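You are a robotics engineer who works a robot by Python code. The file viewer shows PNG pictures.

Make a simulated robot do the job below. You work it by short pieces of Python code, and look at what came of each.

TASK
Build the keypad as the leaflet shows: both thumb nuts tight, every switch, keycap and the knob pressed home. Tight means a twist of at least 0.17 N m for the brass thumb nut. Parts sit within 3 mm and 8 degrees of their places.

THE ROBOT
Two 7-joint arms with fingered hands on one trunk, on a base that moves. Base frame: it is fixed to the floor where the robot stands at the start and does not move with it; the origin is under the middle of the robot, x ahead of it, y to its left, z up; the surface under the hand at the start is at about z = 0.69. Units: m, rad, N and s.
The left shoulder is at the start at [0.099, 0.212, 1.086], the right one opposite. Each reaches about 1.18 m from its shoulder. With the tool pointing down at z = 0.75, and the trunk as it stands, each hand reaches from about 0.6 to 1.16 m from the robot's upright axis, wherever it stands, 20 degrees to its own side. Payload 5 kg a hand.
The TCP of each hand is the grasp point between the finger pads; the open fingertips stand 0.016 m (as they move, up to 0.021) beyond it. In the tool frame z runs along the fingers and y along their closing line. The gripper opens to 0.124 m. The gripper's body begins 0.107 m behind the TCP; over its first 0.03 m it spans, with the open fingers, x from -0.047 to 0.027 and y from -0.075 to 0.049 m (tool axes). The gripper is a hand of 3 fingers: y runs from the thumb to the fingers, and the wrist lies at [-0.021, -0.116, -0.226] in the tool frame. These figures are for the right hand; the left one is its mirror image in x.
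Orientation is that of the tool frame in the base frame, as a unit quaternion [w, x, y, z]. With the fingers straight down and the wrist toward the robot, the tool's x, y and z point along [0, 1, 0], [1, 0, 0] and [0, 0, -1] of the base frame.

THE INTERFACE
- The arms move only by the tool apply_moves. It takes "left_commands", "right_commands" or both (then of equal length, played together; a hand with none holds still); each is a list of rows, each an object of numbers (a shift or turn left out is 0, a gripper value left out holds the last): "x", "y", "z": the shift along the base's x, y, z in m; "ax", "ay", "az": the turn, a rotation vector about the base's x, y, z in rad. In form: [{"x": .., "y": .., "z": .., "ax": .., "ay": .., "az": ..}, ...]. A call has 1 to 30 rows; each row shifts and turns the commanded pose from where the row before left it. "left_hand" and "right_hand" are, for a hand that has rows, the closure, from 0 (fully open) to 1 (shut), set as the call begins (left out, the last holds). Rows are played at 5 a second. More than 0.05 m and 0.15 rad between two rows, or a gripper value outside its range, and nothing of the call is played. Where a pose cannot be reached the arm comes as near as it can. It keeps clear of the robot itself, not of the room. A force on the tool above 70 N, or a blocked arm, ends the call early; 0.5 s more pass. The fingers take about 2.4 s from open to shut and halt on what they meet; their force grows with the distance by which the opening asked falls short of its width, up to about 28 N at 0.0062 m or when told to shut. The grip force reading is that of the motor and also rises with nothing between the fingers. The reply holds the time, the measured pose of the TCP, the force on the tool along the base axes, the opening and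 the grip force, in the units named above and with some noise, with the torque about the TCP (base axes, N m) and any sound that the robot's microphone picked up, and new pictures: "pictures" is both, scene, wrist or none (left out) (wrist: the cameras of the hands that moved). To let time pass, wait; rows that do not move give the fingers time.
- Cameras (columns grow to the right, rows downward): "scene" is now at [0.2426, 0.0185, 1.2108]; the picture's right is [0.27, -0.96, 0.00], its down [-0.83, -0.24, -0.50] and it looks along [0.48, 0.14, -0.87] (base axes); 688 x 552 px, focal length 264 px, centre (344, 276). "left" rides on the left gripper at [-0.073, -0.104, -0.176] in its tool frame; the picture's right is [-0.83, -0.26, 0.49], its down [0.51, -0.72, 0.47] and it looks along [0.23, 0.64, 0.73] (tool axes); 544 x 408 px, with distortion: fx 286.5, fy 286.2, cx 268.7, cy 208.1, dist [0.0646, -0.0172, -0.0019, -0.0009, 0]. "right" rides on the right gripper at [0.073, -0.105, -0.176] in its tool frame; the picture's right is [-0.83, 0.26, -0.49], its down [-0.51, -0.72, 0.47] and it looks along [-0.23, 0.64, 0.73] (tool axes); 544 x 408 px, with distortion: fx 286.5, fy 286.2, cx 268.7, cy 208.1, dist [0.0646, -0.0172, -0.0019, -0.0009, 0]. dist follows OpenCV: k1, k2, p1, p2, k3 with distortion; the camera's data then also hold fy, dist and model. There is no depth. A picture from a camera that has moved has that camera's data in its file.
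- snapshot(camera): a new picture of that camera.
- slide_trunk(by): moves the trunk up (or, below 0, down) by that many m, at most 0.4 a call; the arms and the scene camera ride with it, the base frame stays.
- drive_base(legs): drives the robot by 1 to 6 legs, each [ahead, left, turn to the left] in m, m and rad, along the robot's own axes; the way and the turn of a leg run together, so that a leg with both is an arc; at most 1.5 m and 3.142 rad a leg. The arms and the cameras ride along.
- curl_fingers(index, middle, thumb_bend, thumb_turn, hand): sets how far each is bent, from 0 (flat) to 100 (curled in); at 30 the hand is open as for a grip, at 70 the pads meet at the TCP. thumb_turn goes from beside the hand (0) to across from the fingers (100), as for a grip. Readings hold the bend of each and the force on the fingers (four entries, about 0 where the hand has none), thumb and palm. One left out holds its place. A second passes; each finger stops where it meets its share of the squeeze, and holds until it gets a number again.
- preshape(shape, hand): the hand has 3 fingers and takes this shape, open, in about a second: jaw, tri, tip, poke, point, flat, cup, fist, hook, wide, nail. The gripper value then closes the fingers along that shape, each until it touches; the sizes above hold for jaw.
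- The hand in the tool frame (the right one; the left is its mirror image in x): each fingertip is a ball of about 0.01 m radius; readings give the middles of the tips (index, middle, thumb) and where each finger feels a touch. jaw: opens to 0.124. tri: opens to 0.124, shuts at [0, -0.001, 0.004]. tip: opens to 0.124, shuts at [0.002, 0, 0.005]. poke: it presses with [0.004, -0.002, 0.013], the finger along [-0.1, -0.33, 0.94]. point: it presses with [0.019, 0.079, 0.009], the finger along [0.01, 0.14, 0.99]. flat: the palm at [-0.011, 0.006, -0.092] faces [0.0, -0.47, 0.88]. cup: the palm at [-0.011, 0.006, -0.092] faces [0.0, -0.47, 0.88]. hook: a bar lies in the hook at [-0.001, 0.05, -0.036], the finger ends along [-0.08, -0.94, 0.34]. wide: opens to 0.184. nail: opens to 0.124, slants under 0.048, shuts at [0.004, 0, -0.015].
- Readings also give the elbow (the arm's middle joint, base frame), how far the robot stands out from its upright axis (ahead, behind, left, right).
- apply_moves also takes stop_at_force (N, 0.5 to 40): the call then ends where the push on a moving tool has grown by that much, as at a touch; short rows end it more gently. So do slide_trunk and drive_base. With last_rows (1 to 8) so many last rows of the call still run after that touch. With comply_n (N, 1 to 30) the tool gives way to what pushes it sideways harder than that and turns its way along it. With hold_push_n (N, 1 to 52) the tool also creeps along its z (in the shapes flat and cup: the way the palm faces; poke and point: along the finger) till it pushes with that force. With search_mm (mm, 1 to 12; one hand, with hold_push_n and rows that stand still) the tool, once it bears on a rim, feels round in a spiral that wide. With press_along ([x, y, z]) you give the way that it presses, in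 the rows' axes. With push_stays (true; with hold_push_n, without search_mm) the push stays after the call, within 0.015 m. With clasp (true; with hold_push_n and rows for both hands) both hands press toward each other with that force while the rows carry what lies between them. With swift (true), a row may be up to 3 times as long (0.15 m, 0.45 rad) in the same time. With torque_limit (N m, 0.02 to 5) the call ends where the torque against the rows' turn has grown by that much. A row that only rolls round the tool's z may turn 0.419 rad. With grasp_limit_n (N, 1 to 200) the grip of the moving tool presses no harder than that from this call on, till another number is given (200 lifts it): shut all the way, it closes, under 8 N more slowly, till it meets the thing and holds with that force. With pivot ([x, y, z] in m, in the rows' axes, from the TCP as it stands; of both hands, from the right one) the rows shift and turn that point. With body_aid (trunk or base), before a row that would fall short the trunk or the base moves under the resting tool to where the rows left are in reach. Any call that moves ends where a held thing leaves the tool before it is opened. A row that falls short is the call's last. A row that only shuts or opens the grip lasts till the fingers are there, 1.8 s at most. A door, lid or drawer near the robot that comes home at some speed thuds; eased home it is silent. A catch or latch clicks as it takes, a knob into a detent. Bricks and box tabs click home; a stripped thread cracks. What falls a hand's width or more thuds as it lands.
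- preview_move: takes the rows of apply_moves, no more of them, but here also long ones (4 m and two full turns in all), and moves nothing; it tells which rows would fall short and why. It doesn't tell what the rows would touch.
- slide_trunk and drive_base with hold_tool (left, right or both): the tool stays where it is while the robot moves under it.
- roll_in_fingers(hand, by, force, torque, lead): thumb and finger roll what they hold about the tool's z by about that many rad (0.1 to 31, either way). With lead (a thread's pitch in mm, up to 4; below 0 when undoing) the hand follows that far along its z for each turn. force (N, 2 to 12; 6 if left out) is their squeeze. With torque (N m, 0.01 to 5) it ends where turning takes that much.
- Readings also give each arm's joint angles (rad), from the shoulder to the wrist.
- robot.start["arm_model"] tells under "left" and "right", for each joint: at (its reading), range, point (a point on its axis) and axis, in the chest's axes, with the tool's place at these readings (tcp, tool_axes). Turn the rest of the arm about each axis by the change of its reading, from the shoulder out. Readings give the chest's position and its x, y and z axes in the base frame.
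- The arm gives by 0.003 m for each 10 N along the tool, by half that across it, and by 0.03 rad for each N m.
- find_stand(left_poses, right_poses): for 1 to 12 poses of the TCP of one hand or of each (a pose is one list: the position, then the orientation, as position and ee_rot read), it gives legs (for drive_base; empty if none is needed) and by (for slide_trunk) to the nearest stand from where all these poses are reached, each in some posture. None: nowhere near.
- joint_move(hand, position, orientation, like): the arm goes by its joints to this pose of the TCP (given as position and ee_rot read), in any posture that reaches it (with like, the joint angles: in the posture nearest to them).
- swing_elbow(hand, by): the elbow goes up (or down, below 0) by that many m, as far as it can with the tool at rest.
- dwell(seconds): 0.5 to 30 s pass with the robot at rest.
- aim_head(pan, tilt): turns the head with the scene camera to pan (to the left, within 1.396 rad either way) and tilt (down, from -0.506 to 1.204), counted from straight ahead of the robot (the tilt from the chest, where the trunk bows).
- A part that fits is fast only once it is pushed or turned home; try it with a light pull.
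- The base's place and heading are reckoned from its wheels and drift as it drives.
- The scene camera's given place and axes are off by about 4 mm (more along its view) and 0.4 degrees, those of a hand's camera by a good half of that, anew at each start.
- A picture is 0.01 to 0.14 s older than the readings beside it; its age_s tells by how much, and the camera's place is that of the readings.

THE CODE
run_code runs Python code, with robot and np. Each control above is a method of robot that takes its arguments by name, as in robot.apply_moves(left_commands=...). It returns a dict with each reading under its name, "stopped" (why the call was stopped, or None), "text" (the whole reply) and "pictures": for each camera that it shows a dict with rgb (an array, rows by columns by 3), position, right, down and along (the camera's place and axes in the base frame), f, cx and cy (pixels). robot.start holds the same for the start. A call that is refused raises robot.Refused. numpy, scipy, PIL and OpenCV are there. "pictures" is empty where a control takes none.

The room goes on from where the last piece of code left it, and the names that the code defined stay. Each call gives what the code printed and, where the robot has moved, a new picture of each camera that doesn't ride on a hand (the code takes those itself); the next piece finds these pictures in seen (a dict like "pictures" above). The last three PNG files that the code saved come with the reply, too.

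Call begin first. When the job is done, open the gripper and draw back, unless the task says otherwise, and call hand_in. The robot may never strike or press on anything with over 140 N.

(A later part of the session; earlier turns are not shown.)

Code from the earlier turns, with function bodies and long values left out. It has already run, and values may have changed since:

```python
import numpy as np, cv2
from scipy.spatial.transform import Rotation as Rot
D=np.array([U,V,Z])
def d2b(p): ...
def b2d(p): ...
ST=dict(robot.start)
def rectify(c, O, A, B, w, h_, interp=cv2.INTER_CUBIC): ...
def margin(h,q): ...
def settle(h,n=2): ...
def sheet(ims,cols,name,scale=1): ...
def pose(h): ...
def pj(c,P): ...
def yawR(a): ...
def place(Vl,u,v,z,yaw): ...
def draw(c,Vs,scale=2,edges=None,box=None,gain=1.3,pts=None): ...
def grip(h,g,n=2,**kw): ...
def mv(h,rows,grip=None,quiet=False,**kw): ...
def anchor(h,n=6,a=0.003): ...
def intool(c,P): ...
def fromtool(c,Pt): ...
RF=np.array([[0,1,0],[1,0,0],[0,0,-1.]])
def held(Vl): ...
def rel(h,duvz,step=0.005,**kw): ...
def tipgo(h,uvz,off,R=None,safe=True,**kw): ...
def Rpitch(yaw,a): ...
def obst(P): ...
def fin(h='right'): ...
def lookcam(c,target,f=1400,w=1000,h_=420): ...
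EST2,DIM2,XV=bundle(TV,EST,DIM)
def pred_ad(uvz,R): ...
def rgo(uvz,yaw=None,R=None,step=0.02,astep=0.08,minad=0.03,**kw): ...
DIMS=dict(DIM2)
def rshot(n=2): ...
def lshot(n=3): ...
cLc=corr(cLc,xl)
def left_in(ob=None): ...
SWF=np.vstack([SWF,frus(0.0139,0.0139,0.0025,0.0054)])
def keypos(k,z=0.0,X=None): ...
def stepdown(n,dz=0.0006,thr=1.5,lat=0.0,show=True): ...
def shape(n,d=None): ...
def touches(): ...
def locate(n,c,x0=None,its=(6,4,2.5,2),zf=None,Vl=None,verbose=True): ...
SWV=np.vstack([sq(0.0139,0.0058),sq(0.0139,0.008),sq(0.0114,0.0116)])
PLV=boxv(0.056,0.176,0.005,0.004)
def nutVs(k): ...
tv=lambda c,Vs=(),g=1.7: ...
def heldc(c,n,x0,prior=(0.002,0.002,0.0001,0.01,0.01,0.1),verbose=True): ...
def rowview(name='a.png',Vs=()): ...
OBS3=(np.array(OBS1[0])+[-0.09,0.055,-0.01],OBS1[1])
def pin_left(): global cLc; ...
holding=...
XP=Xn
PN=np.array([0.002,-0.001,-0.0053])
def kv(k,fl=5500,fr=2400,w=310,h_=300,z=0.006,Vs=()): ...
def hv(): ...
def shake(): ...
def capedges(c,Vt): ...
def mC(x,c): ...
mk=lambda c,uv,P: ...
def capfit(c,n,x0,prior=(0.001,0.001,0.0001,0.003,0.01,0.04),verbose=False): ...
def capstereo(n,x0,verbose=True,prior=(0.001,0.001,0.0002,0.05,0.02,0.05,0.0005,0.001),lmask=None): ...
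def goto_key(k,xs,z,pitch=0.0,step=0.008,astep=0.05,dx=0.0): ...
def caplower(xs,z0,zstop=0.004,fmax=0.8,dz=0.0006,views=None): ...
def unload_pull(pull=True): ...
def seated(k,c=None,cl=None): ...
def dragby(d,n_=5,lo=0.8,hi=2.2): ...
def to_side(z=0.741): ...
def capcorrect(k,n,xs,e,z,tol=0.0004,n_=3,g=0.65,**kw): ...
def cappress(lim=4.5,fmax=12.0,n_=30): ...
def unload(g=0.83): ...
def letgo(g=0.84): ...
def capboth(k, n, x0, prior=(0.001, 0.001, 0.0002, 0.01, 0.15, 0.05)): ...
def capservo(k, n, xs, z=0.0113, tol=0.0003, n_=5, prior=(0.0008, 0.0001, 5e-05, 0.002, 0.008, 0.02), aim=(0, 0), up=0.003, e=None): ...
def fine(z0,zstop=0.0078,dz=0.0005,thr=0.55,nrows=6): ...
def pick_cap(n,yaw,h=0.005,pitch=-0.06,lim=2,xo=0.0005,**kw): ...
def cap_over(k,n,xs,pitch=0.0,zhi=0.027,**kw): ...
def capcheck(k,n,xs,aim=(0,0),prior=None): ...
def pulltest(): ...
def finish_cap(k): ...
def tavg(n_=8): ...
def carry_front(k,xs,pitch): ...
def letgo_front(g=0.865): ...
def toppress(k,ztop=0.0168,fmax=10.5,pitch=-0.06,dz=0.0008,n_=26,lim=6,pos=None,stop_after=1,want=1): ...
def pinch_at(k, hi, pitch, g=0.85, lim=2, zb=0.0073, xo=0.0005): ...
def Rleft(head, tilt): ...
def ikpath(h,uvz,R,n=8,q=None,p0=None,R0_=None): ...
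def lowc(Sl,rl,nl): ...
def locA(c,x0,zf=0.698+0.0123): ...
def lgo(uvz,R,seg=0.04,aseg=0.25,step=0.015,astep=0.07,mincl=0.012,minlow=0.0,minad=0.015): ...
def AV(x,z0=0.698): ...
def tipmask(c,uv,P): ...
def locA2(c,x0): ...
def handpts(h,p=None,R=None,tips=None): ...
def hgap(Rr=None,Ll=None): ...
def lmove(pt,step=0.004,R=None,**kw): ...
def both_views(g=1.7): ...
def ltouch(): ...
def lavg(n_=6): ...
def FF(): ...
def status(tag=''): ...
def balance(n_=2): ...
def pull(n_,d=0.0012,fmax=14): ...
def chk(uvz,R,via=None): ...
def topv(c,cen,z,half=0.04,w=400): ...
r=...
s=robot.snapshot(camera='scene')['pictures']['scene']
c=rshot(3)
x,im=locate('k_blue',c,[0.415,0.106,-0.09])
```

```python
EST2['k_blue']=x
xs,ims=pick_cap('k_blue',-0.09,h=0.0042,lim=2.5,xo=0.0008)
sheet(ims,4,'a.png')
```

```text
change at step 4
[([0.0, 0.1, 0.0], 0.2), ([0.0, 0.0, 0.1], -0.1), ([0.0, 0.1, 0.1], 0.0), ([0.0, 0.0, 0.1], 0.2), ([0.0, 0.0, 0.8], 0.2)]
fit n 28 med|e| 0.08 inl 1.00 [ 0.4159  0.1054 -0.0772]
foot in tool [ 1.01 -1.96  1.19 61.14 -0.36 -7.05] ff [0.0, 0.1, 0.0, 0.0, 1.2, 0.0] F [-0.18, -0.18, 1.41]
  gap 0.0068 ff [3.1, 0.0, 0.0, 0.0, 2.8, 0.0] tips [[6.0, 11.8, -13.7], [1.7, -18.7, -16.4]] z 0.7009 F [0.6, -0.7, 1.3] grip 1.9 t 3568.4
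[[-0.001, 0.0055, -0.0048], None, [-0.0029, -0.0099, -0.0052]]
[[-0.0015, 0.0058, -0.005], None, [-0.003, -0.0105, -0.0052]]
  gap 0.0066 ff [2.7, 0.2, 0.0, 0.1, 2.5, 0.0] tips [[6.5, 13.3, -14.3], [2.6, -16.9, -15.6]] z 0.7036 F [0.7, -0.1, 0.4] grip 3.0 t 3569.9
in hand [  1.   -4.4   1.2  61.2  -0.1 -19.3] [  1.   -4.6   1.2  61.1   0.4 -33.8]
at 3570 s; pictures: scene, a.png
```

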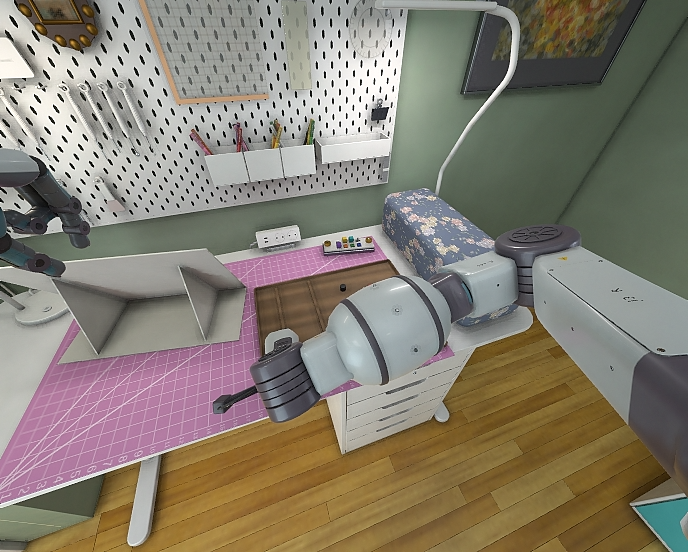

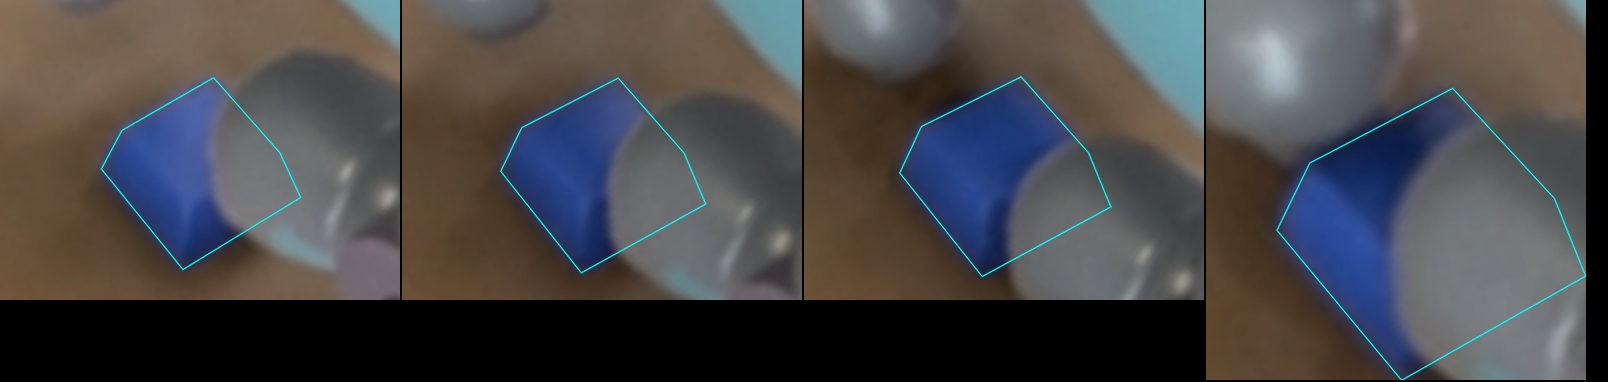

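```python
R=pose('right')[1]
rel('right',[0.003,0,0.007],0.002);holding(0.7)
for q in ([0.45,0.02,0.713],[0.50,-0.05,0.713],[0.56,-0.12,0.709]):
    rgo(q,R=R,step=0.006,mincl=0.008);holding(0.7)
settle('right',3);print(touches())
zb=0.698+xs[2]+0.0012
rgo([0.56,-0.12,zb+0.001],R=R,step=0.002,mincl=0.008);settle('right',3)
stepdown(8,0.0005,0.6)
grip('right',0.82,5);fin();rel('right',[0,0,0.016],0.004);settle('right',3)
c=rshot(3);x,im=locate('k_blue',c,[0.558,-0.12,-0.09]);print(x);EST2['k_blue']=x
sheet([c['rgb'],im],2,'a.png')
```

```text
[[-0.0004, 0.0063, -0.0044], None, [-0.0034, -0.0099, -0.0055]]
  z 0.7006 [ 0.1 -0.1  0.8] [3.4 2.7]
  gap 0.0223 ff [0.1, 0.0, 0.0, 0.0, 0.0, 0.0] tips [[5.1, 20.3, -14.6], [1.9, -22.7, -15.7]] z 0.6998 F [0.2, 0.0, 0.0] grip 0.1 t 3586.8
fit n 31 med|e| 0.05 inl 1.00 [ 0.5563 -0.1189 -0.0366]
[ 0.5563 -0.1189 -0.0366]
at 3589 s; pictures: scene, a.png
```

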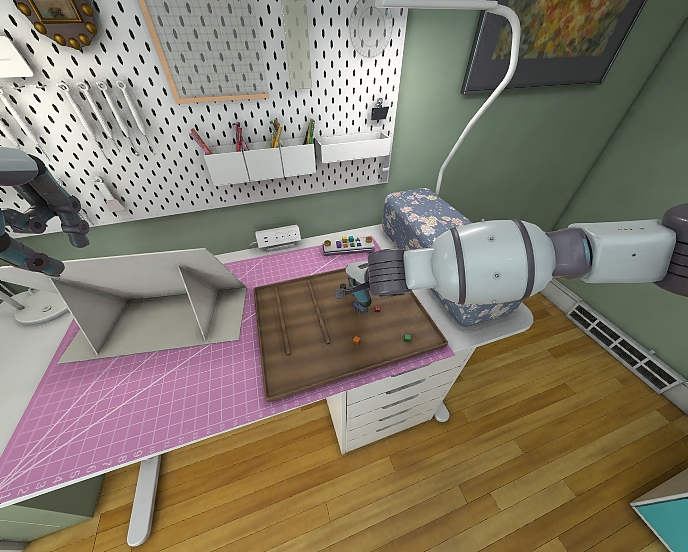

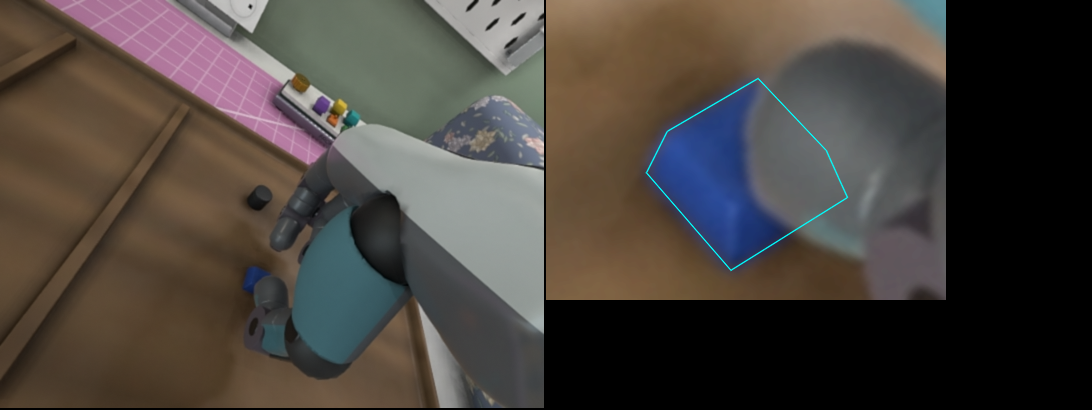

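```python
rgo([0.58,-0.20,0.745],R=Rpitch(-0.1,-0.06),mincl=0.008)
left_in(OBS3);anchor('left',4);settle('left',3)
LEFT_IN=True
```

```text
3 [0.52 0.08 1.  ] (np.float64(0.087), 'stand', 'tip') (0.159, 'upper') 0.166 [0.3341 0.5341 0.9479]
2 [0.62 0.02 0.88] (np.float64(0.098), 'stand', 'hand') (0.09, 'upper') 0.077 [0.3015 0.5104 0.8742]
3 [0.6715 0.0608 0.7808] (np.float64(0.047), 'stand', 'hand') (0.03, 'cam') 0.147 [0.2731 0.5367 0.8559]
at 3604 s; pictures: scene
```

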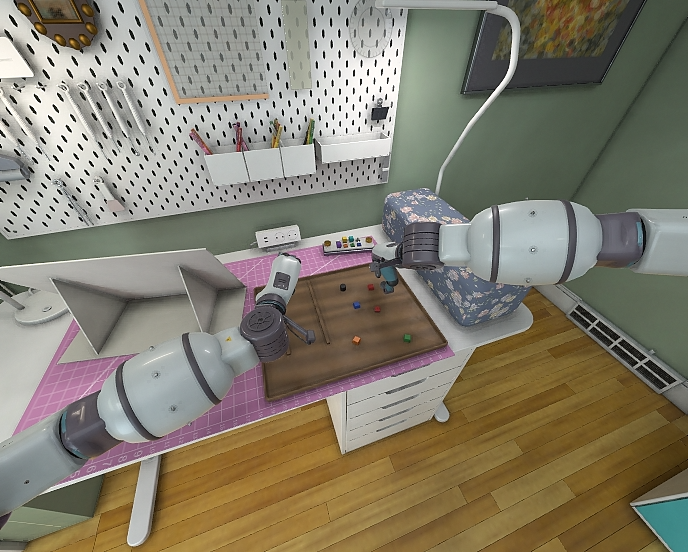

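```python
pin_left();rowview('a.png',[place(PLV,*XP[:4])])
for yaw in (XP[3],XP[3]-0.3):
  for pt in (0,0.15,0.2,0.25,0.3,0.35):
    R=Rpitch(yaw,pt);pos=b2d(d2b(keypos('red',0.010))-R@PN)
    q,e,(S,r,n_),cl_,pts=ikpath('right',pos,R,n=12)
    o=obst(S);M={k:(round(float((o[k]-r).min()),3),n_[int((o[k]-r).argmin())]) for k in ('peg','wall','cups','trough','bolster')}
    print(round(yaw,2),pt,round(e,4),M,round(margin('right',q),2),pred_ad(pos,R)[0])
print(cLc['position'],b2d(cLc['position']),keypos('red'),keypos('purple'),b2d(nutVs(0)).mean(0),b2d(nutVs(1)).mean(0),np.ptp(b2d(nutVs(0)),axis=0))
```

```text
left cal n 116 [ 0.9  3.1 -0.9 -2.4  1.4 -0.2] 0.10864244292971764
mfit [(0, 0, 12), (1, 0, 15), (2, 0, 115)] med 0.02 [ 0.3   0.08 -0.01  0.58 -0.66  2.32]
-0.18 0 0.0 {'peg': (0.037, 'hand'), 'wall': (0.028, 'hand'), 'cups': (0.082, 'hand'), 'trough': (0.098, 'hand'), 'bolster': (0.103, 'fore')} 0.82 0.091
-0.18 0.15 0.0 {'peg': (0.035, 'hand'), 'wall': (0.016, 'hand'), 'cups': (0.063, 'hand'), 'trough': (0.064, 'fore'), 'bolster': (0.114, 'fore')} 0.85 0.117
-0.18 0.2 0.0 {'peg': (0.03, 'hand'), 'wall': (0.013, 'hand'), 'cups': (0.054, 'fore'), 'trough': (0.052, 'fore'), 'bolster': (0.118, 'fore')} 0.82 0.126
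-0.18 0.25 0.0 {'peg': (0.025, 'hand'), 'wall': (0.009, 'hand'), 'cups': (0.044, 'fore'), 'trough': (0.04, 'fore'), 'bolster': (0.121, 'fore')} 0.79 0.134
-0.18 0.3 0.0 {'peg': (0.02, 'hand'), 'wall': (0.006, 'hand'), 'cups': (0.034, 'fore'), 'trough': (0.028, 'fore'), 'bolster': (0.126, 'fore')} 0.71 0.143
-0.18 0.35 0.0 {'peg': (0.015, 'hand'), 'wall': (0.002, 'hand'), 'cups': (0.026, 'fore'), 'trough': (0.016, 'fore'), 'bolster': (0.131, 'fore')} 0.62 0.152
-0.48 0 0.0 {'peg': (0.041, 'hand'), 'wall': (0.034, 'hand'), 'cups': (0.077, 'hand'), 'trough': (0.095, 'fore'), 'bolster': (0.119, 'fore')} 0.84 0.096
-0.48 0.15 0.0 {'peg': (0.039, 'hand'), 'wall': (0.024, 'hand'), 'cups': (0.055, 'cam'), 'trough': (0.063, 'fore'), 'bolster': (0.128, 'fore')} 0.82 0.127
-0.48 0.2 0.0 {'peg': (0.034, 'hand'), 'wall': (0.02, 'hand'), 'cups': (0.045, 'cam'), 'trough': (0.052, 'fore'), 'bolster': (0.129, 'fore')} 0.8 0.137
-0.48 0.25 0.0 {'peg': (0.029, 'hand'), 'wall': (0.017, 'hand'), 'cups': (0.036, 'cam'), 'trough': (0.041, 'fore'), 'bolster': (0.131, 'fore')} 0.78 0.147
-0.48 0.3 0.0 {'peg': (0.025, 'hand'), 'wall': (0.014, 'hand'), 'cups': (0.027, 'cam'), 'trough': (0.03, 'fore'), 'bolster': (0.133, 'fore')} 0.74 0.158
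-0.48 0.35 0.0 {'peg': (0.02, 'hand'), 'wall': (0.011, 'hand'), 'cups': (0.018, 'cam'), 'trough': (0.019, 'fore'), 'bolster': (0.135, 'fore')} 0.65 0.161
[0.422  0.1799 0.784 ] [0.4573 0.0363 0.784 ] [ 0.8406 -0.151   0.719 ] [ 0.8131 -0.146   0.719 ] [ 0.8362 -0.1114  0.7268] [ 0.8088 -0.2565  0.7268] [0.0234 0.0234 0.009 ]
at 3604 s; pictures: a.png
```

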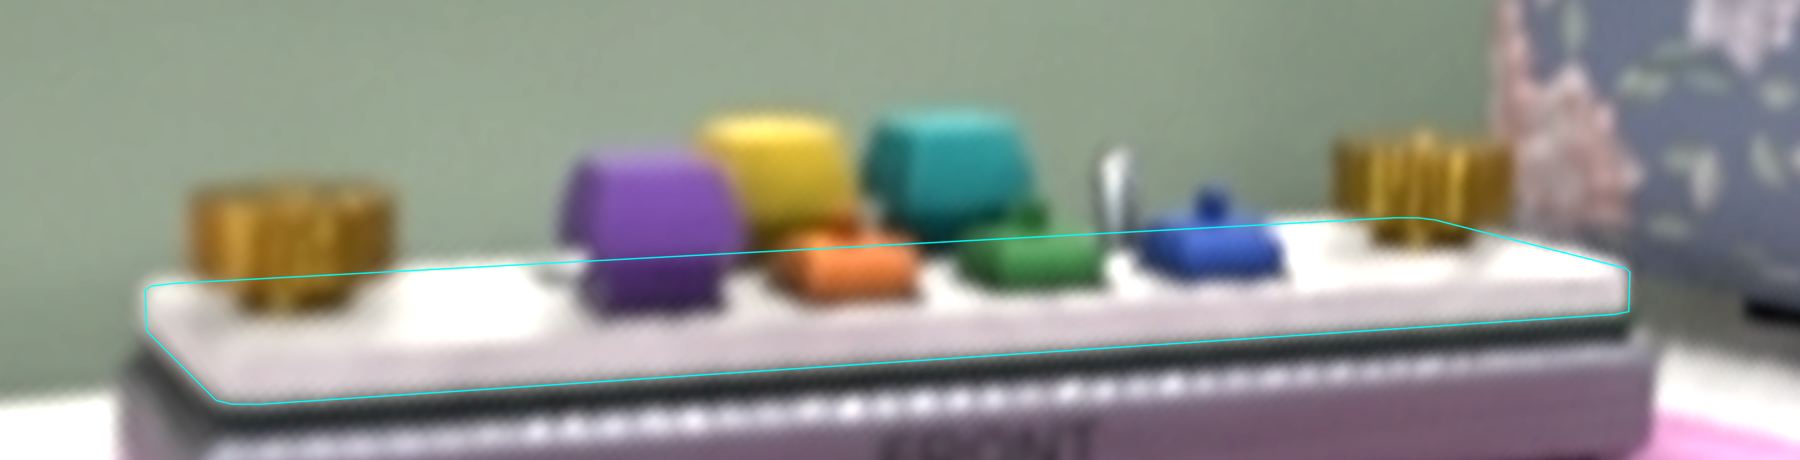

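```python
rgo([0.66,-0.15,0.765],R=Rpitch(0.5,0),mincl=0.008,minad=0.02)
rgo([0.68,-0.13,0.775],R=Rpitch(0.93,0),mincl=0.008,minad=0.02);
def profile(g,gain=1.5):
    grip('right',g,6);settle('right',2);cl=lshot(4);p,R=pose('right');sc=8000
    O=p+R@np.array([0.002,0.05,-0.06]);im=rectify(cl,O,R@np.array([0,-0.11,0]),R@np.array([0,0,0.07]),880,560)
    im=np.clip(im*gain,0,255).astype(np.uint8).copy()
    for y in range(-50,51,10):
        X=int((50-y)*8);cv2.line(im,(X,0),(X,560),(0,255,255),1);cv2.putText(im,str(y),(X+2,12),0,0.4,(255,255,255))
    for z in range(-50,10,10):
        Y=int((z+60)*8);cv2.line(im,(0,Y),(880,Y),(0,255,255),1);cv2.putText(im,str(z),(2,Y-2),0,0.4,(255,255,255))
    for t in np.array(ST['right_fingertips'])[[0,2]]*1000: cv2.circle(im,(int((50-t[1])*8),int((t[2]+60)*8)),80,(255,0,0),1)
    print(g,np.array(ST['right_fingertips'])[[0,2]]*1000,'view dir in tool',(R.T@(p-cl['position'])/np.linalg.norm(p-cl['position'])).round(2));return im
sheet([profile(0.96),profile(0.86)],2,'a.png')
```

```text
0.96 [[  5.7  13.6 -13.7]
 [  3.1 -12.9 -16.4]] view dir in tool [-1.   -0.    0.03]
0.86 [[  4.6  19.  -14.5]
 [  2.8 -18.9 -15.9]] view dir in tool [-1.   -0.    0.03]
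at 3612 s; pictures: scene, a.png
```

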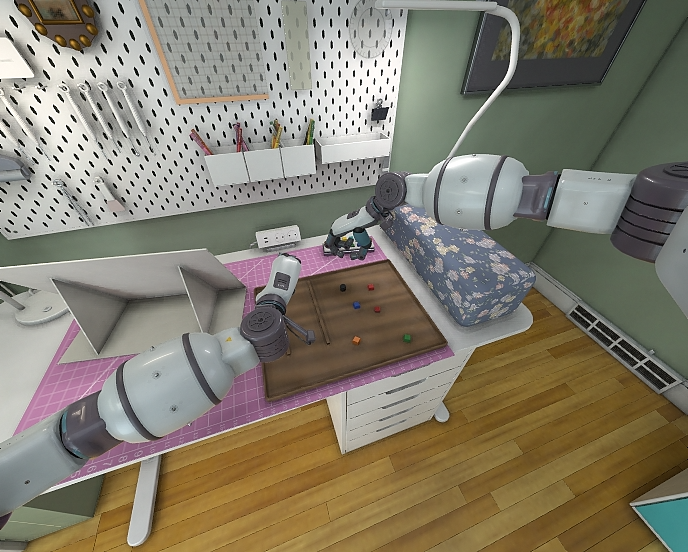

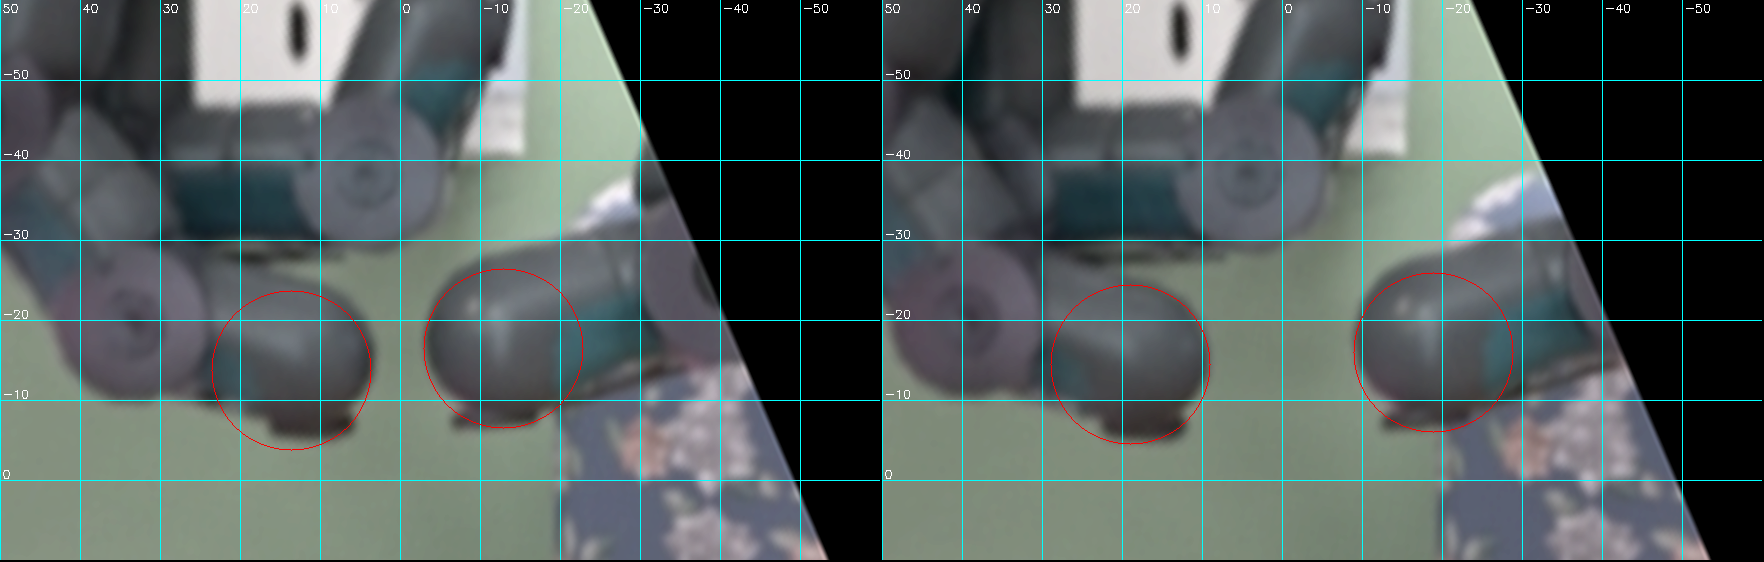

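```python
print(DIMS); print(np.unique(np.round(np.c_[np.abs(shape('s_red')[:,:2]).max(1),shape('s_red')[:,2]]*1000,1),axis=0).tolist()); print(np.unique(np.round(np.c_[np.abs(SWF[:,:2]).max(1),SWF[:,2]]*1000,1),axis=0).tolist())
rgo([0.62,-0.16,0.76],R=Rpitch(0.3,0),mincl=0.008,minad=0.02)
EST2['s_red']=np.array([0.52,-0.17,-0.2])
rgo([0.535,-0.19,0.735],R=Rpitch(-0.2,0),mincl=0.008,minad=0.02);anchor('right',4);settle('right',3)
c=rshot(4);x,im=locate('s_red',c);print(x)
sheet([c['rgb'],draw(lookcam(c,d2b([x[0],x[1],0.705]),2800,500,408),[place(shape('s_red'),x[0],x[1],0.698,x[2])],1,gain=1.7)],2,'a.png')
```

```text
{'sa': np.float64(0.01361335028372239), 'sb': np.float64(0.012119227033979104), 'sz0': np.float64(0.009974315114949568), 'sz1': np.float64(0.011824943870730267), 'szf': np.float64(0.006216985748354079), 'ka': 0.0183, 'kb': 0.014, 'kh': 0.0095, 'nr': 0.0119, 'nh': 0.0142, 'br': np.float64(0.008856570158526682), 'bh': np.float64(0.01607132637116819), 'zf': 0.6975}
[[5.7, 11.6], [7.0, 5.8], [7.0, 8.0]]
[[6.0, 0.0], [7.0, 2.5], [7.0, 5.4]]
fit n 43 med|e| 0.16 inl 1.00 [ 0.5215 -0.1675 -0.3254]
[ 0.5215 -0.1675 -0.3254]
at 3619 s; pictures: scene, a.png
```

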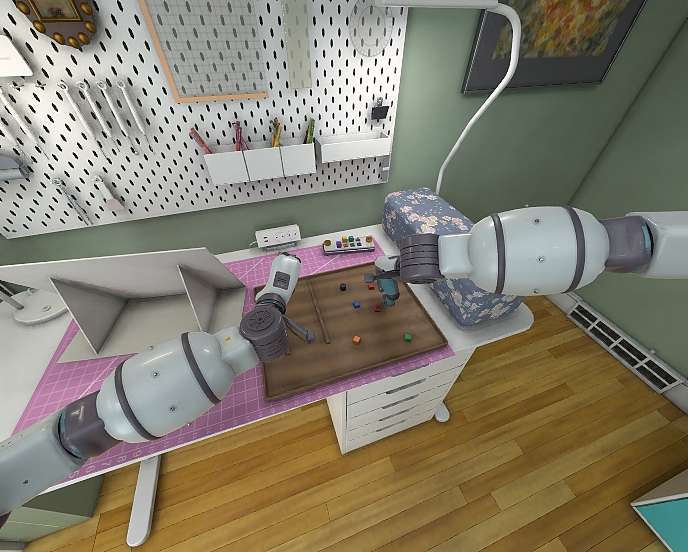

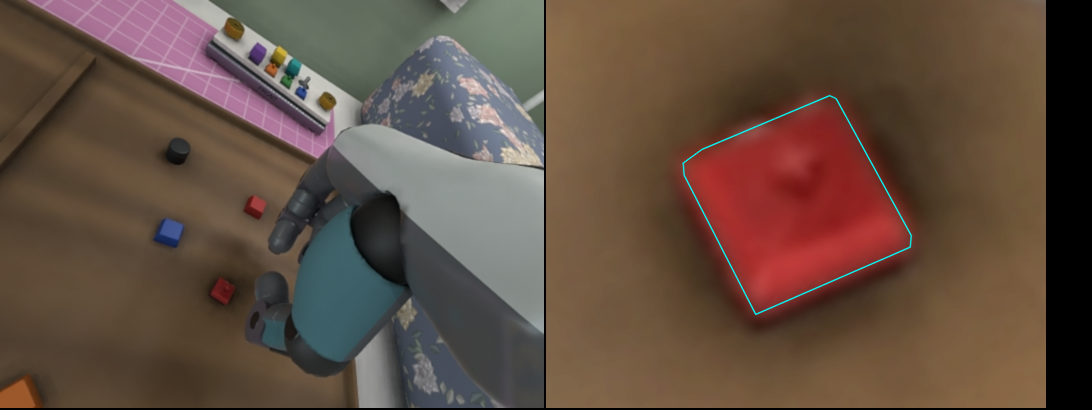

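```python
EST2['s_red']=x
ON=np.array([0.002,-0.0008,-0.0053]);PS=0.17
rgo([x[0],x[1]-0.012,0.722],R=Rpitch(x[2],PS),step=0.006,astep=0.05,mincl=0.008);grip('right',0.86,3)
tipgo('right',[x[0],x[1],0.698+0.0185],ON,R=Rpitch(x[2],PS),step=0.003,mincl=0.008);settle('right',3)
c=rshot(4);x2,im=locate('s_red',c,x);print(x2)
p,R=c['tool'];print('switch in tool',(intool(c,d2b([x2[0],x2[1],0.698+0.013]))*1000).round(1))
sheet([im,tv(c)],2,'a.png')
```

```text
fit n 24 med|e| 0.11 inl 1.00 [ 0.5225 -0.1674 -0.3148]
[ 0.5225 -0.1674 -0.3148]
switch in tool [ 2.4  1.2 -0.1]
at 3623 s; pictures: scene, a.png
```

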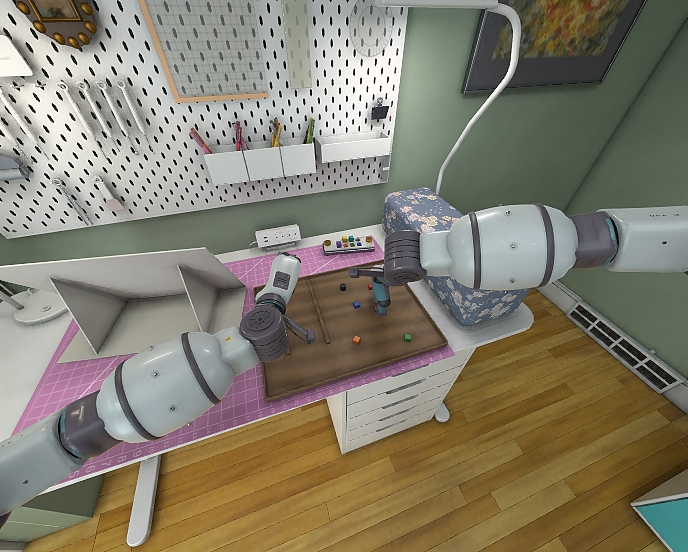

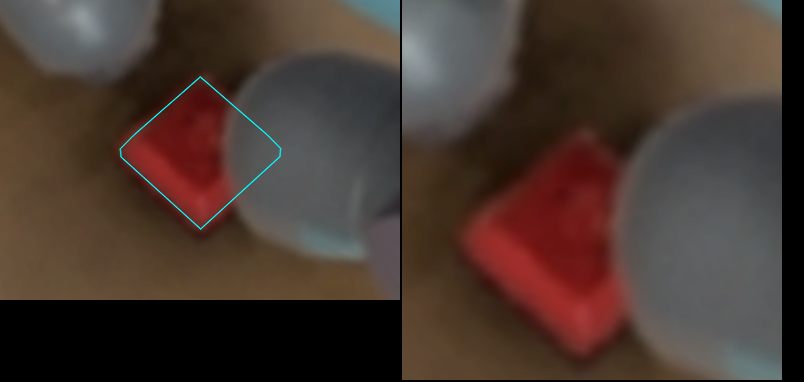

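```python
ON=np.array([0.002,-0.0035,-0.0053]);x=x2;EST2['s_red']=x;RS=Rpitch(x[2],PS)
tipgo('right',[x[0],x[1],0.698+0.0205],ON,R=RS,step=0.002,mincl=0.008)
tipgo('right',[x[0],x[1],0.698+0.0175],ON,R=RS,step=0.001,mincl=0.008);settle('right',3)
c=rshot(4);x2,im=locate('s_red',c,x);print('switch in tool',(intool(c,d2b([x2[0],x2[1],0.698+0.013]))*1000).round(1))
grip('right',0.955,5);fin()
for i in range(16):
    mv('right',[dict(z=-0.0005)]+[dict(z=0)]*3);p,R=pose('right');ff=np.array(ST['right_finger forces'])
    print('nail level %.1f'%(((p+R@ON)[2]-0.698)*1000),ff[[0,4]],b2d(np.array(ST['right_mean force'])).round(1),touches())
    if ff[[0,4]].max()>0.3 or ST['right_mean force'][2]>0.7 or (p+R@ON)[2]-0.698<0.0118: break
c=rshot(3);sheet([im,tv(c)],2,'a.png')
```

```text
fit n 19 med|e| 0.03 inl 1.00 [ 0.5219 -0.1672 -0.3268]
switch in tool [ 2.1 -3.4 -0.8]
  gap 0.0071 ff [0.0, 0.0, 0.0, 0.1, 0.0, 0.0] tips [[6.9, 12.4, -15.3], [3.6, -13.7, -18.0]] z 0.7095 F [0.1, 0.1, -0.7] grip 0.1 t 3627.7
nail level 17.1 [0.1 0.1] [ 0.2 -0.1  0.1] [None, None, None]
nail level 16.6 [0. 0.] [-0.1 -0.  -0.2] [None, None, None]
nail level 16.0 [0. 0.] [-0.1  0.3 -0.3] [None, None, None]
nail level 15.5 [0. 0.] [ 0.1 -0.1  0. ] [None, None, None]
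nail level 14.9 [0.  0.1] [ 0.  -0.1  0.3] [None, None, None]
nail level 14.4 [0. 0.] [0.2 0.  0. ] [None, None, None]
nail level 13.8 [0.1 0. ] [0.1 0.3 0.1] [None, None, None]
nail level 13.3 [0.1 0. ] [-0.   0.1 -0.1] [None, None, None]
nail level 12.8 [0. 0.] [-0.2  0.1 -0.1] [None, None, None]
nail level 12.3 [0.1 0. ] [-0.2  0.1 -0.3] [None, None, None]
nail level 11.8 [0.  0.1] [-0.1 -0.1  0.2] [None, None, None]
nail level 11.3 [0.1 0. ] [-0.4  0.3 -0.1] [None, None, None]
at 3639 s; pictures: scene, a.png
```

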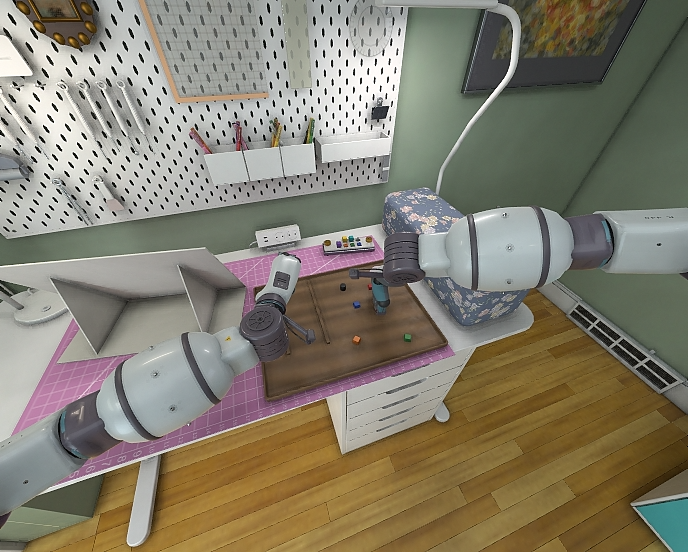

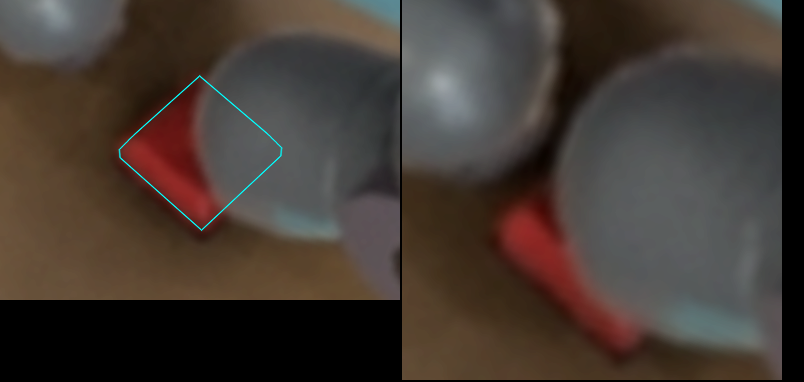

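```python
rel('right',[0,0,0.002],0.001);rel('right',[0,0,-0.0013],0.0005);settle('right',3)
p,R=pose('right');print('nail level %.1f'%(((p+R@ON)[2]-0.698)*1000))
c=rshot(2);Rp=D.T@yawR(x2[2]);xt=np.r_[intool(c,d2b([x2[0],x2[1],0.6975])),Rot.from_matrix(R.T@Rp@RF.T).as_rotvec()];print('xt',(xt*1000).round(1))
grip('right',1.0,7,grasp_limit_n=4);fin();print(touches());c1=rshot(2)
rel('right',[0,0,0.003],0.001);settle('right',2);fin();print(touches());c2=rshot(2)
ims=[tv(c1,[held(shape('s_red'))(xt,c1)]),tv(c2,[held(shape('s_red'))(xt,c2)])]
for i in range(3):
    mv('right',[dict(x=0.002),dict(x=-0.002)]*8+[dict(x=0)]*2);fin();print(touches());c3=rshot(2);ims.append(tv(c3,[held(shape('s_red'))(xt,c3)]))
sheet(ims,5,'a.png')
```

```text
nail level 11.9
xt [   2.4   -2.3    7.1 -172.    -0.2    9.6]
  gap 0.0 ff [4.0, 0.0, 0.0, 0.1, 3.5, 0.1] tips [[6.2, 7.9, -13.9], [2.9, -10.9, -17.3]] z 0.7042 F [-0.2, 0.5, -1.0] grip 3.7 t 3642.4
[[0.0022, 0.0014, -0.0054], None, [0.0026, -0.0033, -0.0069]]
  gap 0.0 ff [3.2, 0.1, 0.0, 0.1, 3.1, 0.1] tips [[6.2, 7.9, -13.9], [2.9, -10.9, -17.3]] z 0.707 F [0.2, 0.4, 0.6] grip 4.1 t 3643.8
[[0.0016, 0.001, -0.0064], None, [0.0003, -0.0027, -0.0068]]
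  gap 0.0 ff [3.2, 0.0, 0.1, 0.0, 3.2, 0.1] tips [[6.2, 7.9, -13.9], [2.9, -10.9, -17.3]] z 0.7078 F [0.3, 0.3, 0.5] grip 4.2 t 3647.5
[[0.0015, 0.0011, -0.0071], None, [0.0007, -0.002, -0.006]]
  gap 0.0 ff [3.1, 0.0, 0.1, 0.1, 3.1, 0.0] tips [[6.2, 7.9, -13.9], [2.9, -10.9, -17.3]] z 0.7078 F [0.4, 0.6, 0.6] grip 3.9 t 3651.2
[[0.0001, 0.0009, -0.0072], None, [0.0014, -0.0031, -0.0068]]
  gap 0.0 ff [3.4, 0.0, 0.1, 0.0, 3.4, 0.1] tips [[6.0, 7.7, -14.8], [2.6, -10.2, -16.2]] z 0.7079 F [1.1, -0.9, 0.0] grip 4.1 t 3655.0
[[0.0018, 0.0006, -0.0082], None, [0.0017, -0.0039, -0.0068]]
at 3655 s; pictures: scene, a.png
```

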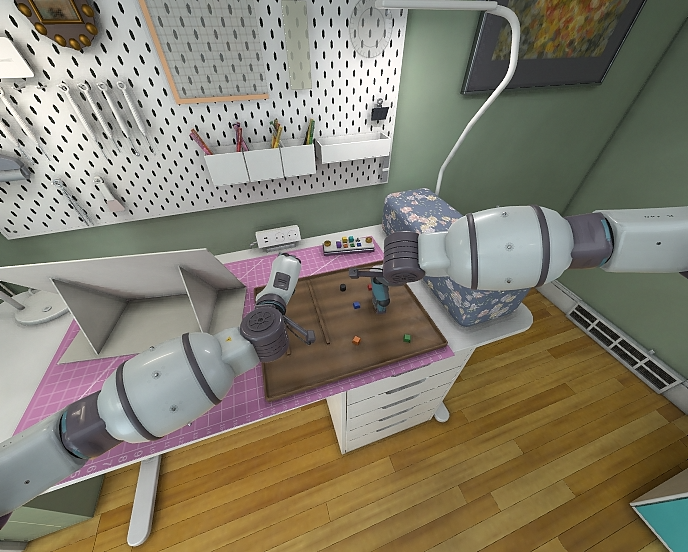

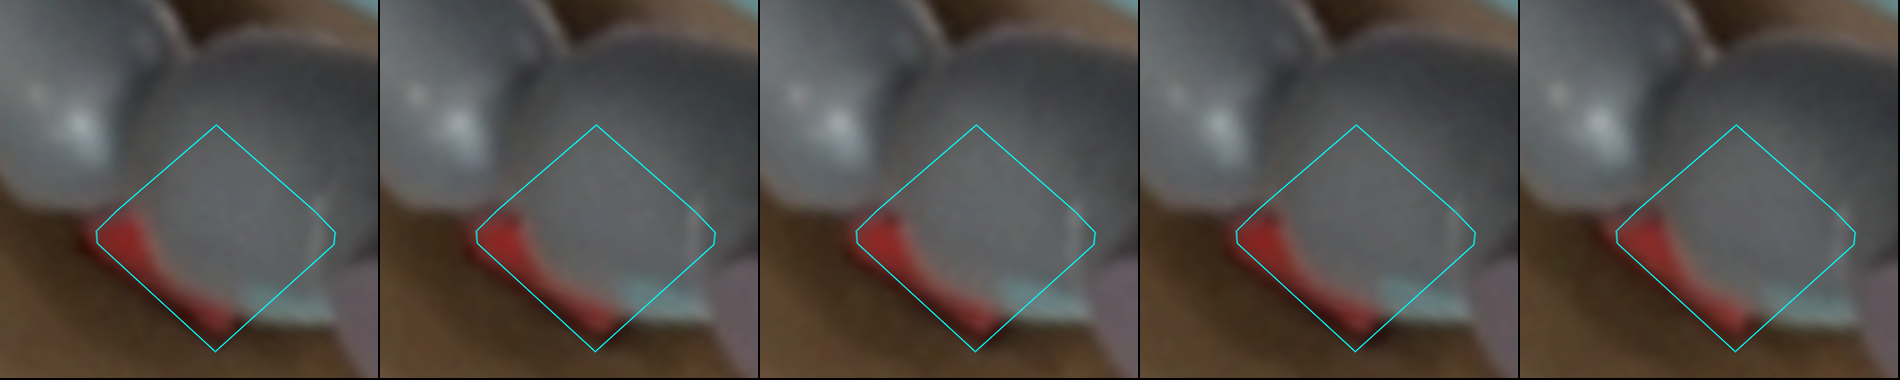

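```python
ims=[]
for i in range(5):
    mv('right',[dict(y=0.003),dict(y=-0.003)]*5+[dict(z=0.002),dict(z=-0.002)]*5+[dict(x=0)]*2);fin();print(touches());c3=rshot(3)
    try:
        xh=heldc(c3,'s_red',xt,prior=(0.001,0.001,0.0003,0.05,0.05,0.05),verbose=False);print((xh*1000).round(1))
    except Exception as e: print(e);xh=xt
    ims.append(tv(c3,[held(shape('s_red'))(xt,c3)],2.4))
sheet(ims,5,'a.png')
```

```text
gap 0.0 ff [3.7, 0.1, 0.1, 0.1, 3.6, 0.0] tips [[6.5, 7.8, -13.6], [1.2, -11.1, -16.2]] z 0.7069 F [-0.1, -0.3, 0.2] grip 3.7 t 3659.5
[[0.0008, 0.0007, -0.0073], None, [0.0031, -0.002, -0.007]]
[   2.2   -1.2    7.  -148.9    4.7  -47.1]
  gap 0.0 ff [3.9, 0.0, 0.0, 0.0, 4.0, 0.0] tips [[6.9, 8.9, -13.8], [3.1, -10.0, -16.5]] z 0.7058 F [0.0, 0.8, 0.9] grip 4.0 t 3664.0
[[0.0012, 0.0015, -0.0073], None, [0.0007, -0.0026, -0.007]]
[   2.5   -2.4    7.1 -171.2   -4.3 -174.3]
  gap 0.0 ff [3.9, 0.1, 0.1, 0.0, 3.9, 0.1] tips [[6.9, 8.9, -13.8], [3.1, -10.0, -16.5]] z 0.7067 F [-0.1, 0.0, -0.1] grip 4.8 t 3668.5
[[0.0019, 0.002, -0.007], None, [0.0012, -0.0022, -0.0074]]
[   2.5   -2.4    7.1 -171.5   -4.3 -172.6]
  gap 0.0 ff [3.7, 0.0, 0.1, 0.0, 3.7, 0.0] tips [[5.5, 8.2, -14.4], [2.8, -10.2, -16.5]] z 0.7068 F [-0.5, 0.2, 0.2] grip 4.4 t 3673.0
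[[0.0007, 0.0004, -0.0077], None, [0.0013, -0.0025, -0.0072]]
[   2.4   -2.4    7.1 -169.9   -1.8  -76.7]
  gap 0.0 ff [3.6, 0.1, 0.0, 0.1, 3.7, 0.0] tips [[5.5, 8.2, -14.4], [2.8, -10.2, -16.5]] z 0.7066 F [-0.1, 0.4, -0.6] grip 3.6 t 3677.5
[[0.0011, 0.0016, -0.007], None, [0.0007, -0.0037, -0.0069]]
[   2.4   -2.5    7.1 -170.    -2.1  -73.6]
at 3678 s; pictures: scene, a.png
```

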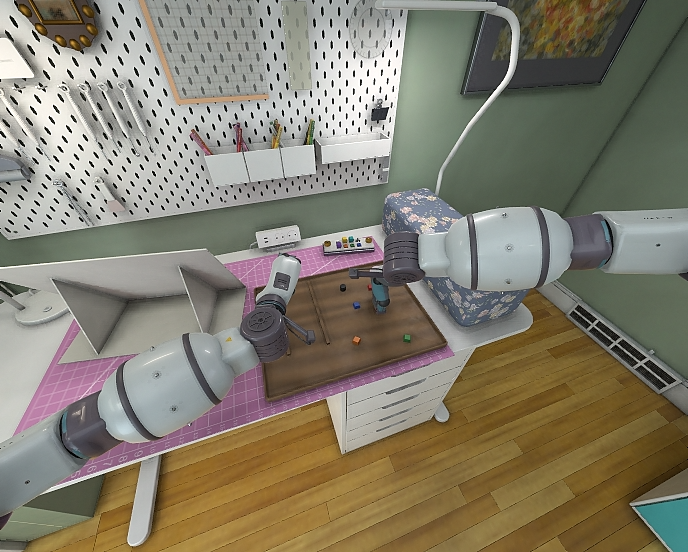

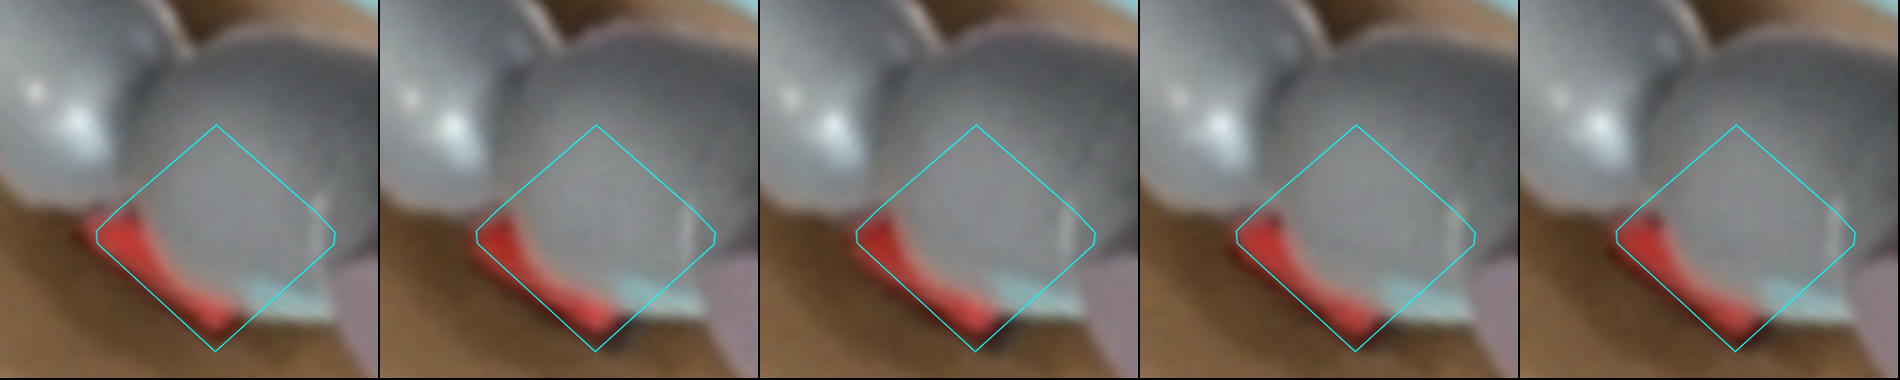

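```python
print(pj(cLc,np.array([d2b([0.66,-0.15,0.712]),d2b([0.64,-0.15,0.712])])))
p=b2d(pose('right')[0]);rel('right',[0,0,0.711-p[2]],0.002);holding(1.5)
rgo([0.60,-0.158,0.711],R=Rpitch(-0.1,PS),step=0.008,astep=0.04,mincl=0.008,minad=0.02);holding(1.5)
rgo([0.655,-0.15,0.712],R=Rpitch(0.4,PS),step=0.006,astep=0.04,mincl=0.008,minad=0.02);holding(1.5);settle('right',2)
cr=rshot(3);cl=lshot(5);print(touches())
P=fromtool(cr,(0.002,-0.001,0.001));SWA=np.r_[SWV,SWF]
sheet([draw(lookcam(cl,P,6000,600,480),[held(SWA)(xt,cr)],1,gain=1.8),draw(lookcam(cl,P,6000,600,480),[],1,gain=1.8),tv(cr,[held(SWV)(xt,cr)],2.2)],3,'a.png')
```

```text
[[533.9401  80.6335]
 [562.3437  62.2739]]
[[0.001, 0.001, -0.0073], None, [0.0008, -0.003, -0.0071]]
at 3684 s; pictures: scene, a.png
```

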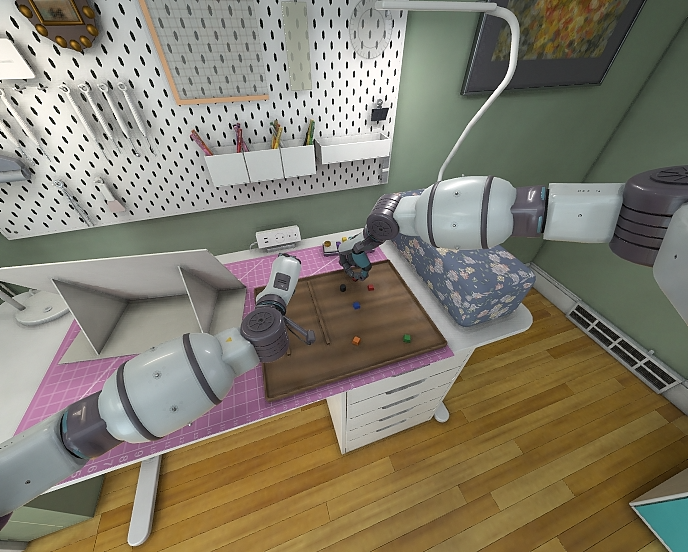

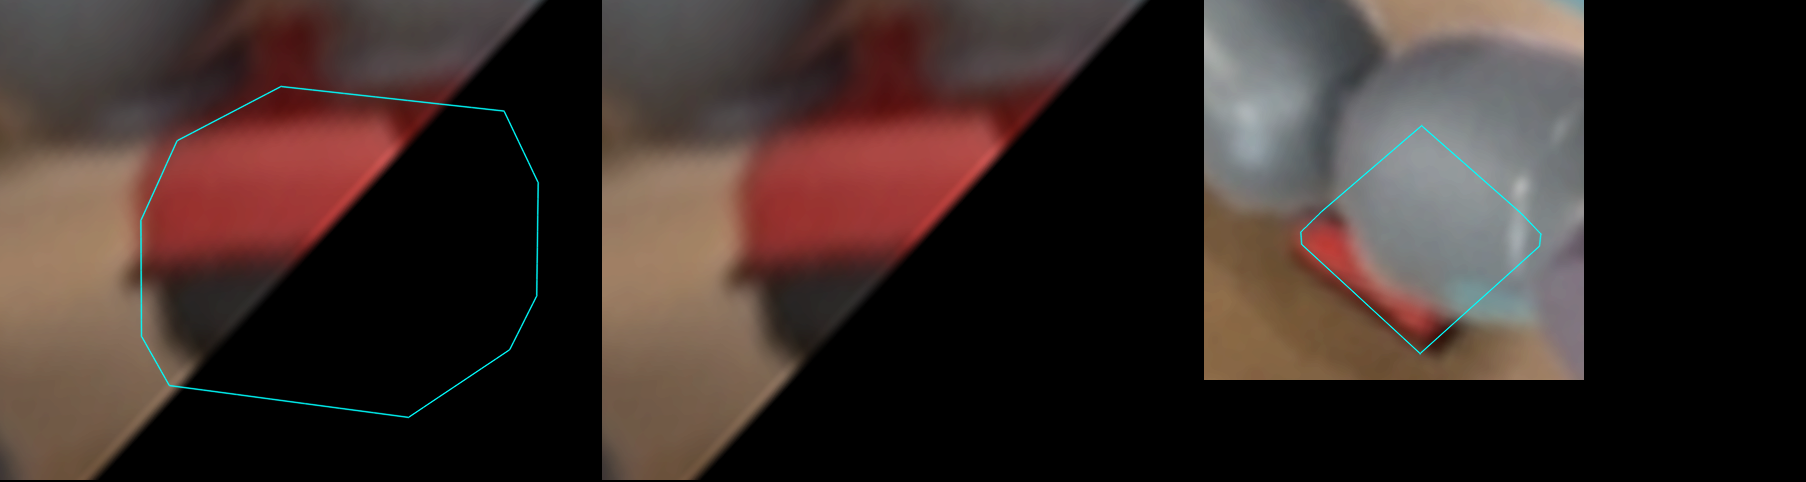

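```python
rgo([0.672,-0.138,0.722],R=Rpitch(0.45,PS),step=0.005,astep=0.04,mincl=0.008,minad=0.02);holding(1.5);settle('right',2)
cr=rshot(3);cl=lshot(5);print(touches())
P=fromtool(cr,(0.002,-0.001,0.001))
def wire(x,c):
    # rings of the switch, for drawing
    out=[]
    for hw,z in ((0.0057,0.0116),(0.007,0.008),(0.007,0.0058),(0.007,0.0025),(0.006,0.0)):
        out.append(held(np.array([[a*hw,b*hw,z] for a,b in ((1,1),(1,-1),(-1,-1),(-1,1))]))(x,c))
    return out
ring=lambda c,V_:[(0,1),(1,2),(2,3),(3,0)]
x0t=xt.copy();x0t[3]=0;x0t[1]=-0.002
sheet([draw(lookcam(cl,P,6000,600,480),wire(xt,cr),1,gain=1.8,edges=ring),draw(lookcam(cl,P,6000,600,480),wire(x0t,cr),1,gain=1.8,edges=ring),draw(lookcam(cl,P,6000,600,480),[],1,gain=2.2)],3,'a.png')
```

```text
[[0.0011, 0.0014, -0.0071], None, [0.0006, -0.0031, -0.0073]]
at 3686 s; pictures: scene, a.png
```

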